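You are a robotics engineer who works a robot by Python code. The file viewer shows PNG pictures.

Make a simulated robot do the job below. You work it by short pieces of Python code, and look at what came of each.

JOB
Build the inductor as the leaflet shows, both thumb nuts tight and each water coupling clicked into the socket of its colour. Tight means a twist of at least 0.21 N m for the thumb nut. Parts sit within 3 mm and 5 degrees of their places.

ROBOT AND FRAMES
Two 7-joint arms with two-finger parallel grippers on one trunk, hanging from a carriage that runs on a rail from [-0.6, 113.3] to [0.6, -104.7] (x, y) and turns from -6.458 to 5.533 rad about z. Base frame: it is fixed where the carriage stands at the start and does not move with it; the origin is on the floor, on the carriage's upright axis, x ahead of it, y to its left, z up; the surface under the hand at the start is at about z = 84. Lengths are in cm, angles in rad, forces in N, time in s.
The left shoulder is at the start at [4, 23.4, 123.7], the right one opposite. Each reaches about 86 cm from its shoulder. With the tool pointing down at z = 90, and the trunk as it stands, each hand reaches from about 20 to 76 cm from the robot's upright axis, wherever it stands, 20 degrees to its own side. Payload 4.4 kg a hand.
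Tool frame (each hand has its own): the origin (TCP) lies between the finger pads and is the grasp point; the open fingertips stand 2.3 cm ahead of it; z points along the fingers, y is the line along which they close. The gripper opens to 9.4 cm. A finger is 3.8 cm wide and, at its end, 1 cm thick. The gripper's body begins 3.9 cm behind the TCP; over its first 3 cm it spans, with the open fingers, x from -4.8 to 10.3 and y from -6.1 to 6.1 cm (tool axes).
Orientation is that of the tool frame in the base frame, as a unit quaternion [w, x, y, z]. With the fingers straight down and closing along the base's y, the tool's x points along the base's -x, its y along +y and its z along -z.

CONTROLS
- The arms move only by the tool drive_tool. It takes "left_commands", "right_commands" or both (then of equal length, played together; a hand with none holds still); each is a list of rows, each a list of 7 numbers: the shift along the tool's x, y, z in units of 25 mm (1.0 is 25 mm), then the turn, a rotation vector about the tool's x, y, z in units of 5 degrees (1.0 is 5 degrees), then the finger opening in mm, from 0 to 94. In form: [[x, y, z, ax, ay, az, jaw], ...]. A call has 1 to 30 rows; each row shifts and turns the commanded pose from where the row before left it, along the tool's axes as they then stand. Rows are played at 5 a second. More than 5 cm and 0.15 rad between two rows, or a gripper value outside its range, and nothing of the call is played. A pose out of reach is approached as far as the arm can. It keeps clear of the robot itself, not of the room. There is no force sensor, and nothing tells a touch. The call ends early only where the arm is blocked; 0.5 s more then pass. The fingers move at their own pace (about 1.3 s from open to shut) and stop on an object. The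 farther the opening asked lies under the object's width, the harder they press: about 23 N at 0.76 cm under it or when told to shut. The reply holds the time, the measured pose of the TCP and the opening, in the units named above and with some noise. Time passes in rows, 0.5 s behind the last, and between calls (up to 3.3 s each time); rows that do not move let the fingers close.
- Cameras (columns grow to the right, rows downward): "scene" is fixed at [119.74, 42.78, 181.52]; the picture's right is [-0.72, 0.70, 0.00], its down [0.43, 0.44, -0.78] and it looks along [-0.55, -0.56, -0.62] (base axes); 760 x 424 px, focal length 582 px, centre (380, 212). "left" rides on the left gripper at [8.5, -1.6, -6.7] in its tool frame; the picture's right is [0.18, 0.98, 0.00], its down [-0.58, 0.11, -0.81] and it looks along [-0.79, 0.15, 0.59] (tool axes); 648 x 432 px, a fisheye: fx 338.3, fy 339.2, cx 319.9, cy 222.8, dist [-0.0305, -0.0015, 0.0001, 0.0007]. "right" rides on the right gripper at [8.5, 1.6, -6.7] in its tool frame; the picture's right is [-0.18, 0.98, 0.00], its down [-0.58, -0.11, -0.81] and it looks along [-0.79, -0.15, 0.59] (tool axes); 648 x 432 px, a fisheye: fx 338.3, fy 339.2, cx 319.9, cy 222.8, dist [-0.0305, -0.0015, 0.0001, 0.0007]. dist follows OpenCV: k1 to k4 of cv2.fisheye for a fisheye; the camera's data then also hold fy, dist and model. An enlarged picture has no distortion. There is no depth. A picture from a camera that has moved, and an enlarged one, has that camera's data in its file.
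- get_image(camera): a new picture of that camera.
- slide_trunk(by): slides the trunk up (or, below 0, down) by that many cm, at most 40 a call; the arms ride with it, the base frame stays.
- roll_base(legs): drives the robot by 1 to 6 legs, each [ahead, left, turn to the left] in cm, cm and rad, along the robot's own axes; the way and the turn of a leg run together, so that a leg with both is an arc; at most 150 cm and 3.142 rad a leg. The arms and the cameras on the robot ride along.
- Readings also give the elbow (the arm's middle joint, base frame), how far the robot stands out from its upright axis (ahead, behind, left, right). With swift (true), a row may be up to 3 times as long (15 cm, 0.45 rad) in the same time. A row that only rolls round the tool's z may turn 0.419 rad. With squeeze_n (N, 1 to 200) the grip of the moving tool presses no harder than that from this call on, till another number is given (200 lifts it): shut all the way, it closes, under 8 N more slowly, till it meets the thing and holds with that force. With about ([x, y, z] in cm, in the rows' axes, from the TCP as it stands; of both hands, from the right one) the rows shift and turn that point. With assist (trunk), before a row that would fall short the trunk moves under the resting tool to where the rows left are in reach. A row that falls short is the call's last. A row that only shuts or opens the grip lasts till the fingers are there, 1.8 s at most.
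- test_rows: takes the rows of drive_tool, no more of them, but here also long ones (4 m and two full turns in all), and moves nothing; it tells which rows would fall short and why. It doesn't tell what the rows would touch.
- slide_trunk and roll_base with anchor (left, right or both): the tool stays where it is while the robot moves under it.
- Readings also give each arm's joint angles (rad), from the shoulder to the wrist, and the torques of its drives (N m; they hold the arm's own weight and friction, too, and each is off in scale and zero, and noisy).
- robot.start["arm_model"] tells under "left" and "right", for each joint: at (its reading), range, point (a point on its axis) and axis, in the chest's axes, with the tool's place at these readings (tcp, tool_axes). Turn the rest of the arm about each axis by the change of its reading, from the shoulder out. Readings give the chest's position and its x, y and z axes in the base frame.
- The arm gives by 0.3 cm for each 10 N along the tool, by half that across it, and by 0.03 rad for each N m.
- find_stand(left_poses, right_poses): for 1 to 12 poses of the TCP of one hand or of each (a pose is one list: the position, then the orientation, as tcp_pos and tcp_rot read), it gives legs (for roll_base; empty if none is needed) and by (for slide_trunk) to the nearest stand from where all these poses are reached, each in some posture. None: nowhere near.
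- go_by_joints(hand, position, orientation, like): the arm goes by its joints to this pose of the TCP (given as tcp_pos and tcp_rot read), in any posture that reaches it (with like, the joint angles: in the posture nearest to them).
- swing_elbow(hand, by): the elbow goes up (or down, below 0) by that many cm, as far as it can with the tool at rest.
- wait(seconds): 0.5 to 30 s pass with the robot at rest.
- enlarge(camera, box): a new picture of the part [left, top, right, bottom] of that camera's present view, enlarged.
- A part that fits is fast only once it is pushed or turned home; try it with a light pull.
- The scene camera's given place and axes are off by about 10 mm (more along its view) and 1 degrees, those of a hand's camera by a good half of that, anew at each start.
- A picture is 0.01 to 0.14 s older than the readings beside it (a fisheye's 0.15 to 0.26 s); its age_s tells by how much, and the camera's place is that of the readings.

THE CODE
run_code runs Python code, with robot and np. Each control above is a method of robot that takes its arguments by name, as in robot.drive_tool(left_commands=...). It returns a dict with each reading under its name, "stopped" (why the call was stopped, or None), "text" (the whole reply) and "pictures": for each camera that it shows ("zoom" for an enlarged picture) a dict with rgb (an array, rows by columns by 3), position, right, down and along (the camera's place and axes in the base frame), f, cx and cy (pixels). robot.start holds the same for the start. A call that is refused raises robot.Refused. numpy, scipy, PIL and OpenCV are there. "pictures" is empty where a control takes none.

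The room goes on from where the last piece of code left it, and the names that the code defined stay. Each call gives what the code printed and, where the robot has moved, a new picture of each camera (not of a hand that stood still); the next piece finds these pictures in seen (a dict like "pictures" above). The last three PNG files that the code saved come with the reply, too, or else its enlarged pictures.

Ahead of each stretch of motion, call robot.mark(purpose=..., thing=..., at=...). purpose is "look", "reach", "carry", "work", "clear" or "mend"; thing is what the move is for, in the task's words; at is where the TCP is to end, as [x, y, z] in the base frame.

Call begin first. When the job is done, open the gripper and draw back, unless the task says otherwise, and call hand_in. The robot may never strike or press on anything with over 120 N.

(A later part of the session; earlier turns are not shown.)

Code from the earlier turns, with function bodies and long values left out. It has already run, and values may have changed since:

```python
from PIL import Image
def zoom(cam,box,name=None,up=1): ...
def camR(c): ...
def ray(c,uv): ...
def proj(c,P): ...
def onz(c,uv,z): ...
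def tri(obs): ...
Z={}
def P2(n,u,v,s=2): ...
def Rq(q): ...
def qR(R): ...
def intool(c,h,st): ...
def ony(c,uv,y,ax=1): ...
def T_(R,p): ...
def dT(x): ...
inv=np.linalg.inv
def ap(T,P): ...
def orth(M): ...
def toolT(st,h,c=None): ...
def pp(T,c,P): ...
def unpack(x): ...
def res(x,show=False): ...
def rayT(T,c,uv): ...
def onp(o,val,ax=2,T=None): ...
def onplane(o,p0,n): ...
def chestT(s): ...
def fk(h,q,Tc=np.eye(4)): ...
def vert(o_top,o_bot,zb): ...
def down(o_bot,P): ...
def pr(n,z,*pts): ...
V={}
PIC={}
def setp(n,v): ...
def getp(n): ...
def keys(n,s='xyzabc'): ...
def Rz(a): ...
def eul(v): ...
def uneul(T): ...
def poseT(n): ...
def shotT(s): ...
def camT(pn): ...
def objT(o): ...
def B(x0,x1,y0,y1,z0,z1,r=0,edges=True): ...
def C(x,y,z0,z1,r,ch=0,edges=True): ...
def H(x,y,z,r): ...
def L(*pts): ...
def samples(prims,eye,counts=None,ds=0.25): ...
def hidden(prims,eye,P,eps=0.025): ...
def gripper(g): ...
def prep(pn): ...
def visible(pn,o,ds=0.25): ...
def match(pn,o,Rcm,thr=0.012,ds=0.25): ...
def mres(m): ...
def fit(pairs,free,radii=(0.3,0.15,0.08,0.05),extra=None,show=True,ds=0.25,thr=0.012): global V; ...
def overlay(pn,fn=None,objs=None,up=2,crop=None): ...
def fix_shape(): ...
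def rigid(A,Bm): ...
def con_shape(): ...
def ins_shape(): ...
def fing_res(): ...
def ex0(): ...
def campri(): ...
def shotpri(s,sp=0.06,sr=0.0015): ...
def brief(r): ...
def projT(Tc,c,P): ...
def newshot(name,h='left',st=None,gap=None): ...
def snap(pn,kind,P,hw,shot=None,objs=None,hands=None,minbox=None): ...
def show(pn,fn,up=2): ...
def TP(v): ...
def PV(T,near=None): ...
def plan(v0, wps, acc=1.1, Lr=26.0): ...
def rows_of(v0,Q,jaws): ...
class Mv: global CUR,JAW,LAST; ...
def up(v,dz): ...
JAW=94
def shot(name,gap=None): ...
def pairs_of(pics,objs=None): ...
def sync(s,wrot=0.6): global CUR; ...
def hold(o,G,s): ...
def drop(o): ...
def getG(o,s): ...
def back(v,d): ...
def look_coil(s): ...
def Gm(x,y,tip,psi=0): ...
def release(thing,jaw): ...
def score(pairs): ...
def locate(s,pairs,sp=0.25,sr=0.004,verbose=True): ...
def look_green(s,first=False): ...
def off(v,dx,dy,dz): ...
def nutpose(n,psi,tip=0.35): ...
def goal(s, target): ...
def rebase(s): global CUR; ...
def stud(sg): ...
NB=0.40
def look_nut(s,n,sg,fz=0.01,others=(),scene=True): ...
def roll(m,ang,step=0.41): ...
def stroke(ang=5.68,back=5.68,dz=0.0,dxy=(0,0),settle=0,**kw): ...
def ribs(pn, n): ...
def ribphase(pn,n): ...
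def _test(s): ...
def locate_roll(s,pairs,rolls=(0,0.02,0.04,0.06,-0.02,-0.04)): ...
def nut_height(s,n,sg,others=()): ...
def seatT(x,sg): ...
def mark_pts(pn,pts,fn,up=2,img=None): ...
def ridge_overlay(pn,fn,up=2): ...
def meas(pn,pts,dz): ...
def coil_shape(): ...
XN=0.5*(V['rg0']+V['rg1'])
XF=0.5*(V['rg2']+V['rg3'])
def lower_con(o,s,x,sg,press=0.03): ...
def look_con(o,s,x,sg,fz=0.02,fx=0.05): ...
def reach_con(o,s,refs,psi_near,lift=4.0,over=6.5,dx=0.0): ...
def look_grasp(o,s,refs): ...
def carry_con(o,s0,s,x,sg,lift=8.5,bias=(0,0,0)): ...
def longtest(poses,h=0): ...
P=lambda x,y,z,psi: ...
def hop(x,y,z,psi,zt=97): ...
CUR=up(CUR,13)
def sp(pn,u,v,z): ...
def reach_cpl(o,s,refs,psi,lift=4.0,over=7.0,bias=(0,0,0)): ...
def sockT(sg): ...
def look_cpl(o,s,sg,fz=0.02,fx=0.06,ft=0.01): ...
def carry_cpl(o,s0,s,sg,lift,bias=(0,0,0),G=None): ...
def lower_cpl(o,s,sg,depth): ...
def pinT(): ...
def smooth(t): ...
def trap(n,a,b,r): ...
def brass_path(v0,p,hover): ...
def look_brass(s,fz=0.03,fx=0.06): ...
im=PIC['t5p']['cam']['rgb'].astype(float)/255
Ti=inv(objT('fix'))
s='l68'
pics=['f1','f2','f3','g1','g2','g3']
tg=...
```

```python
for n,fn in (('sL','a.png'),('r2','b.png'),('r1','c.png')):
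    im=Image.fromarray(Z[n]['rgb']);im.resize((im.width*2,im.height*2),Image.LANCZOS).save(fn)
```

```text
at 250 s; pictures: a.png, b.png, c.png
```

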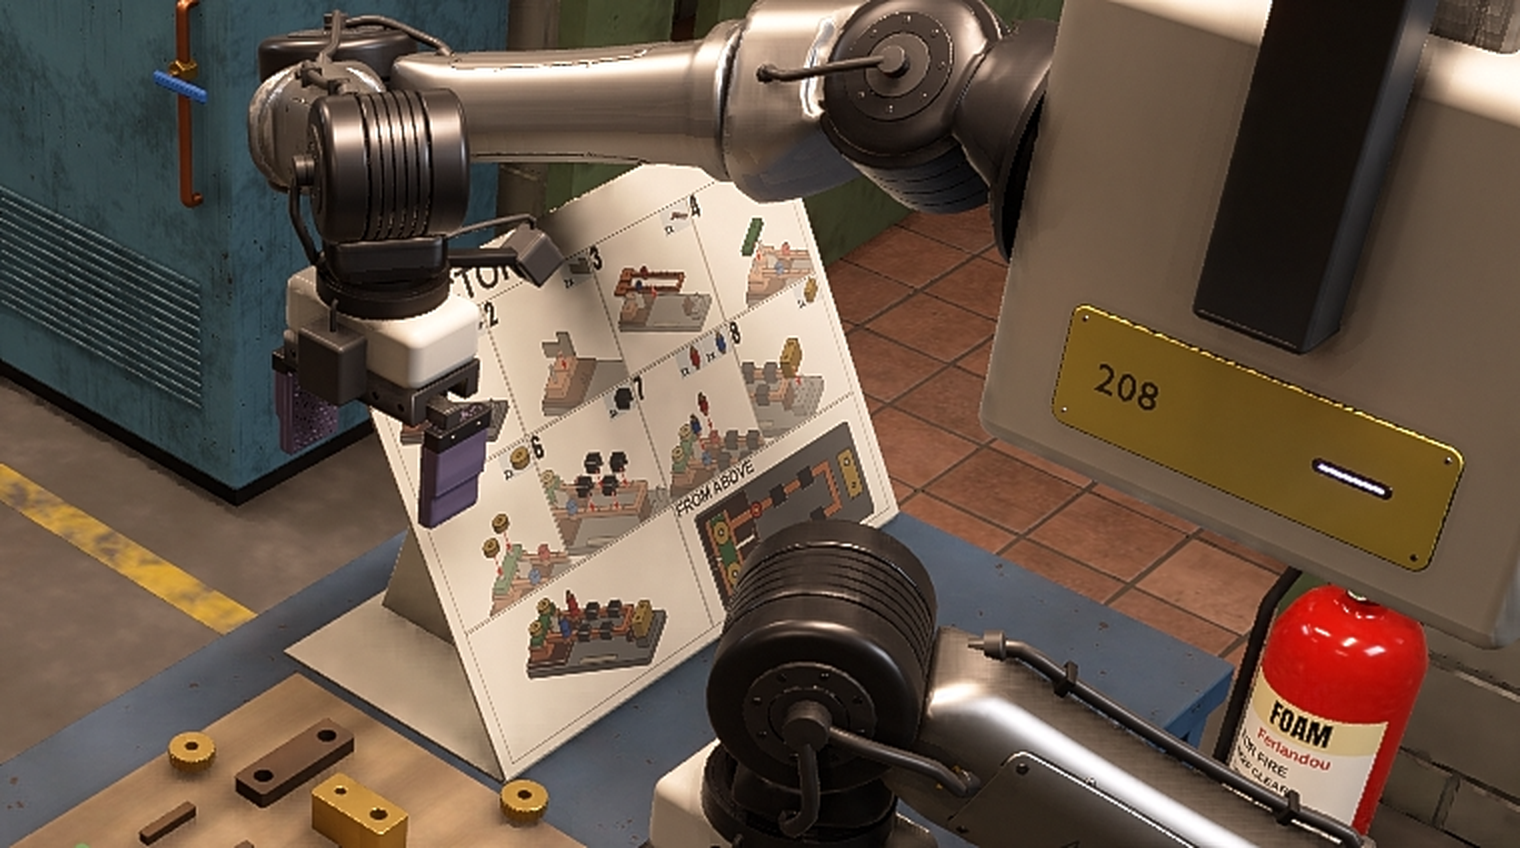

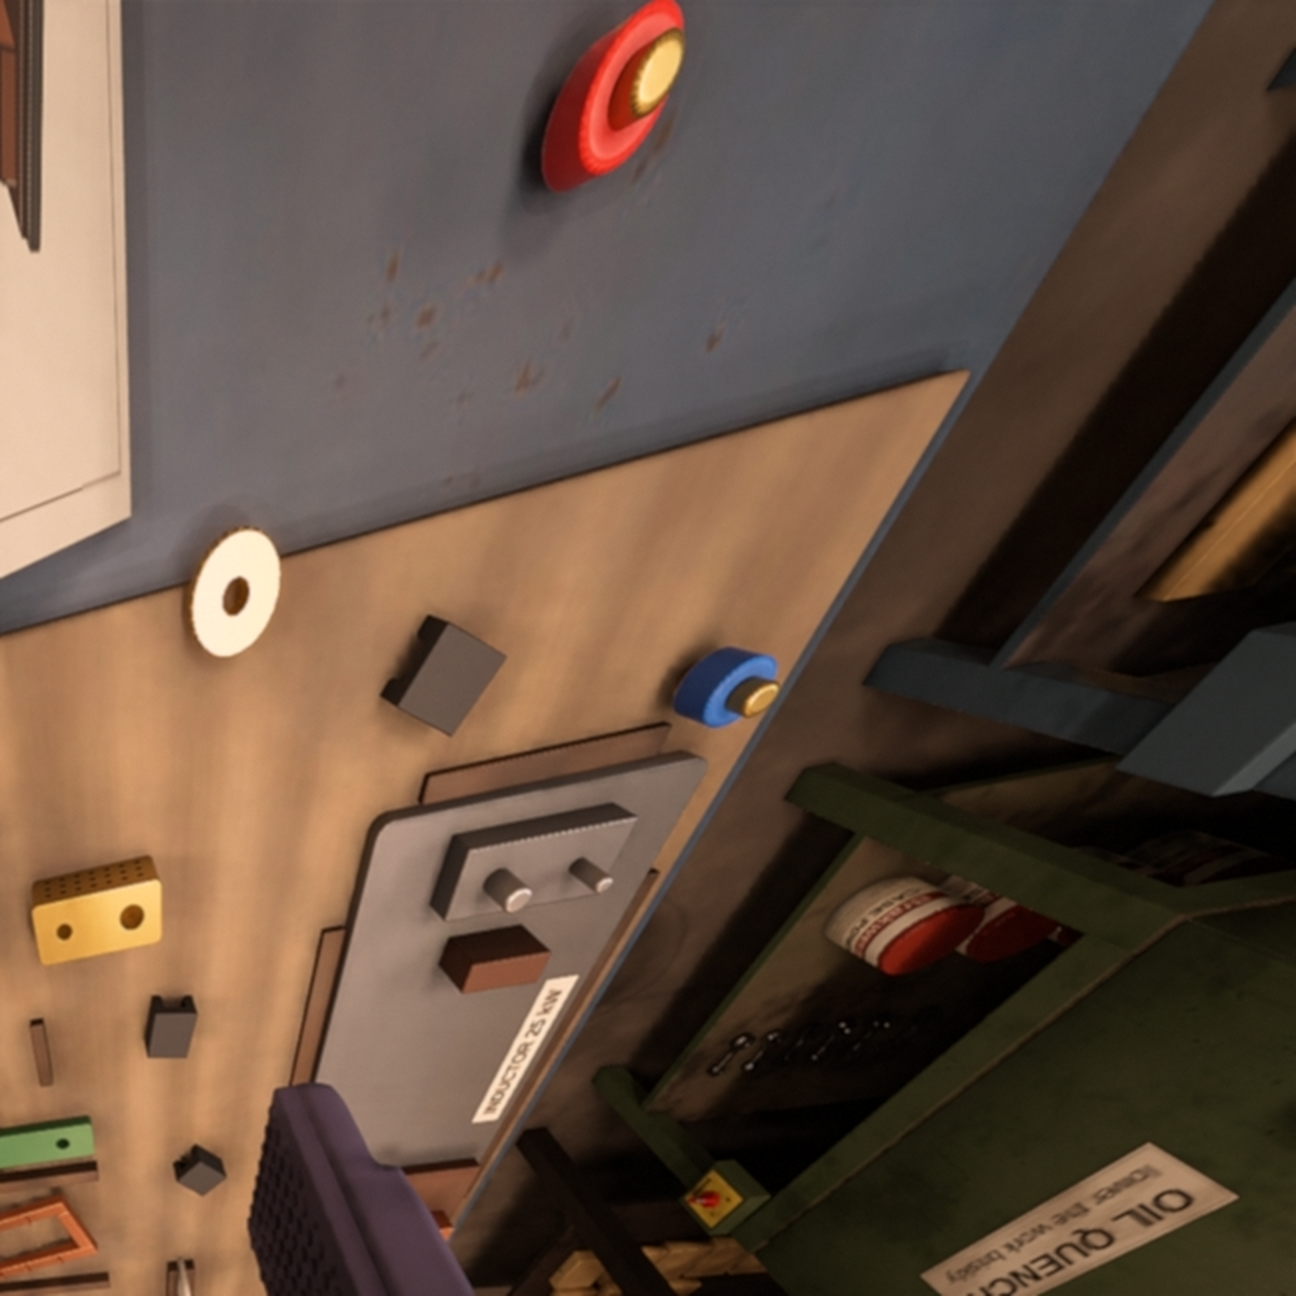

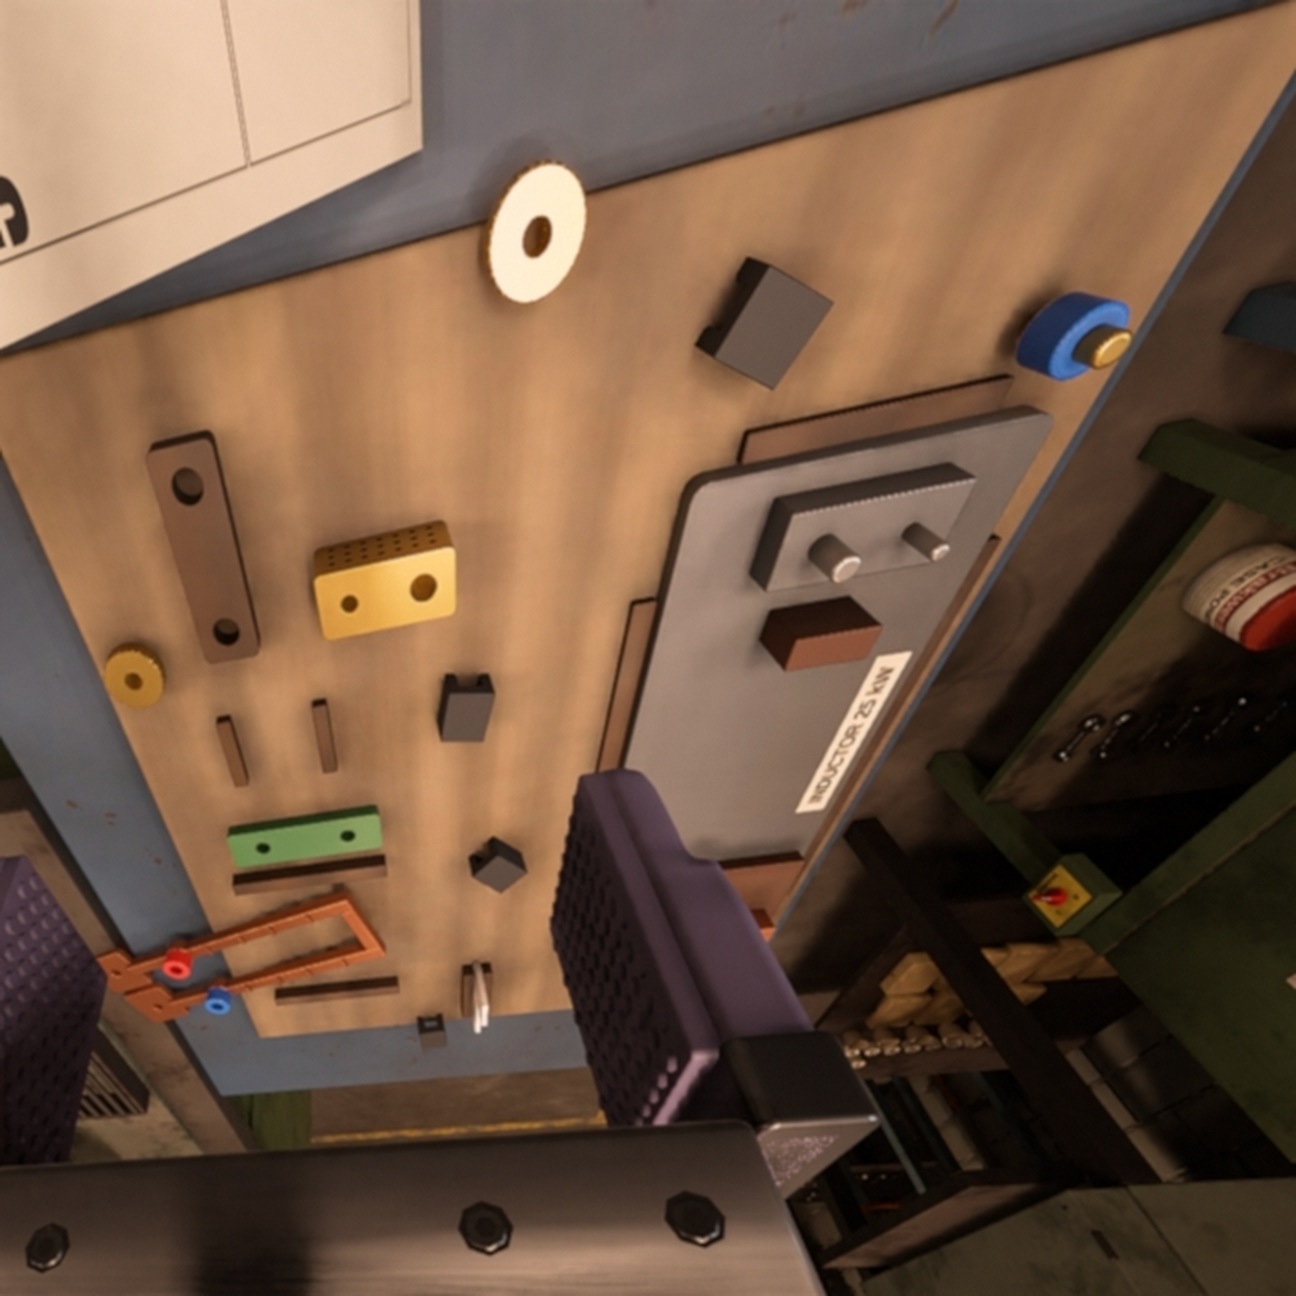

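Request:
hand_in()

```text
Handed in.
```

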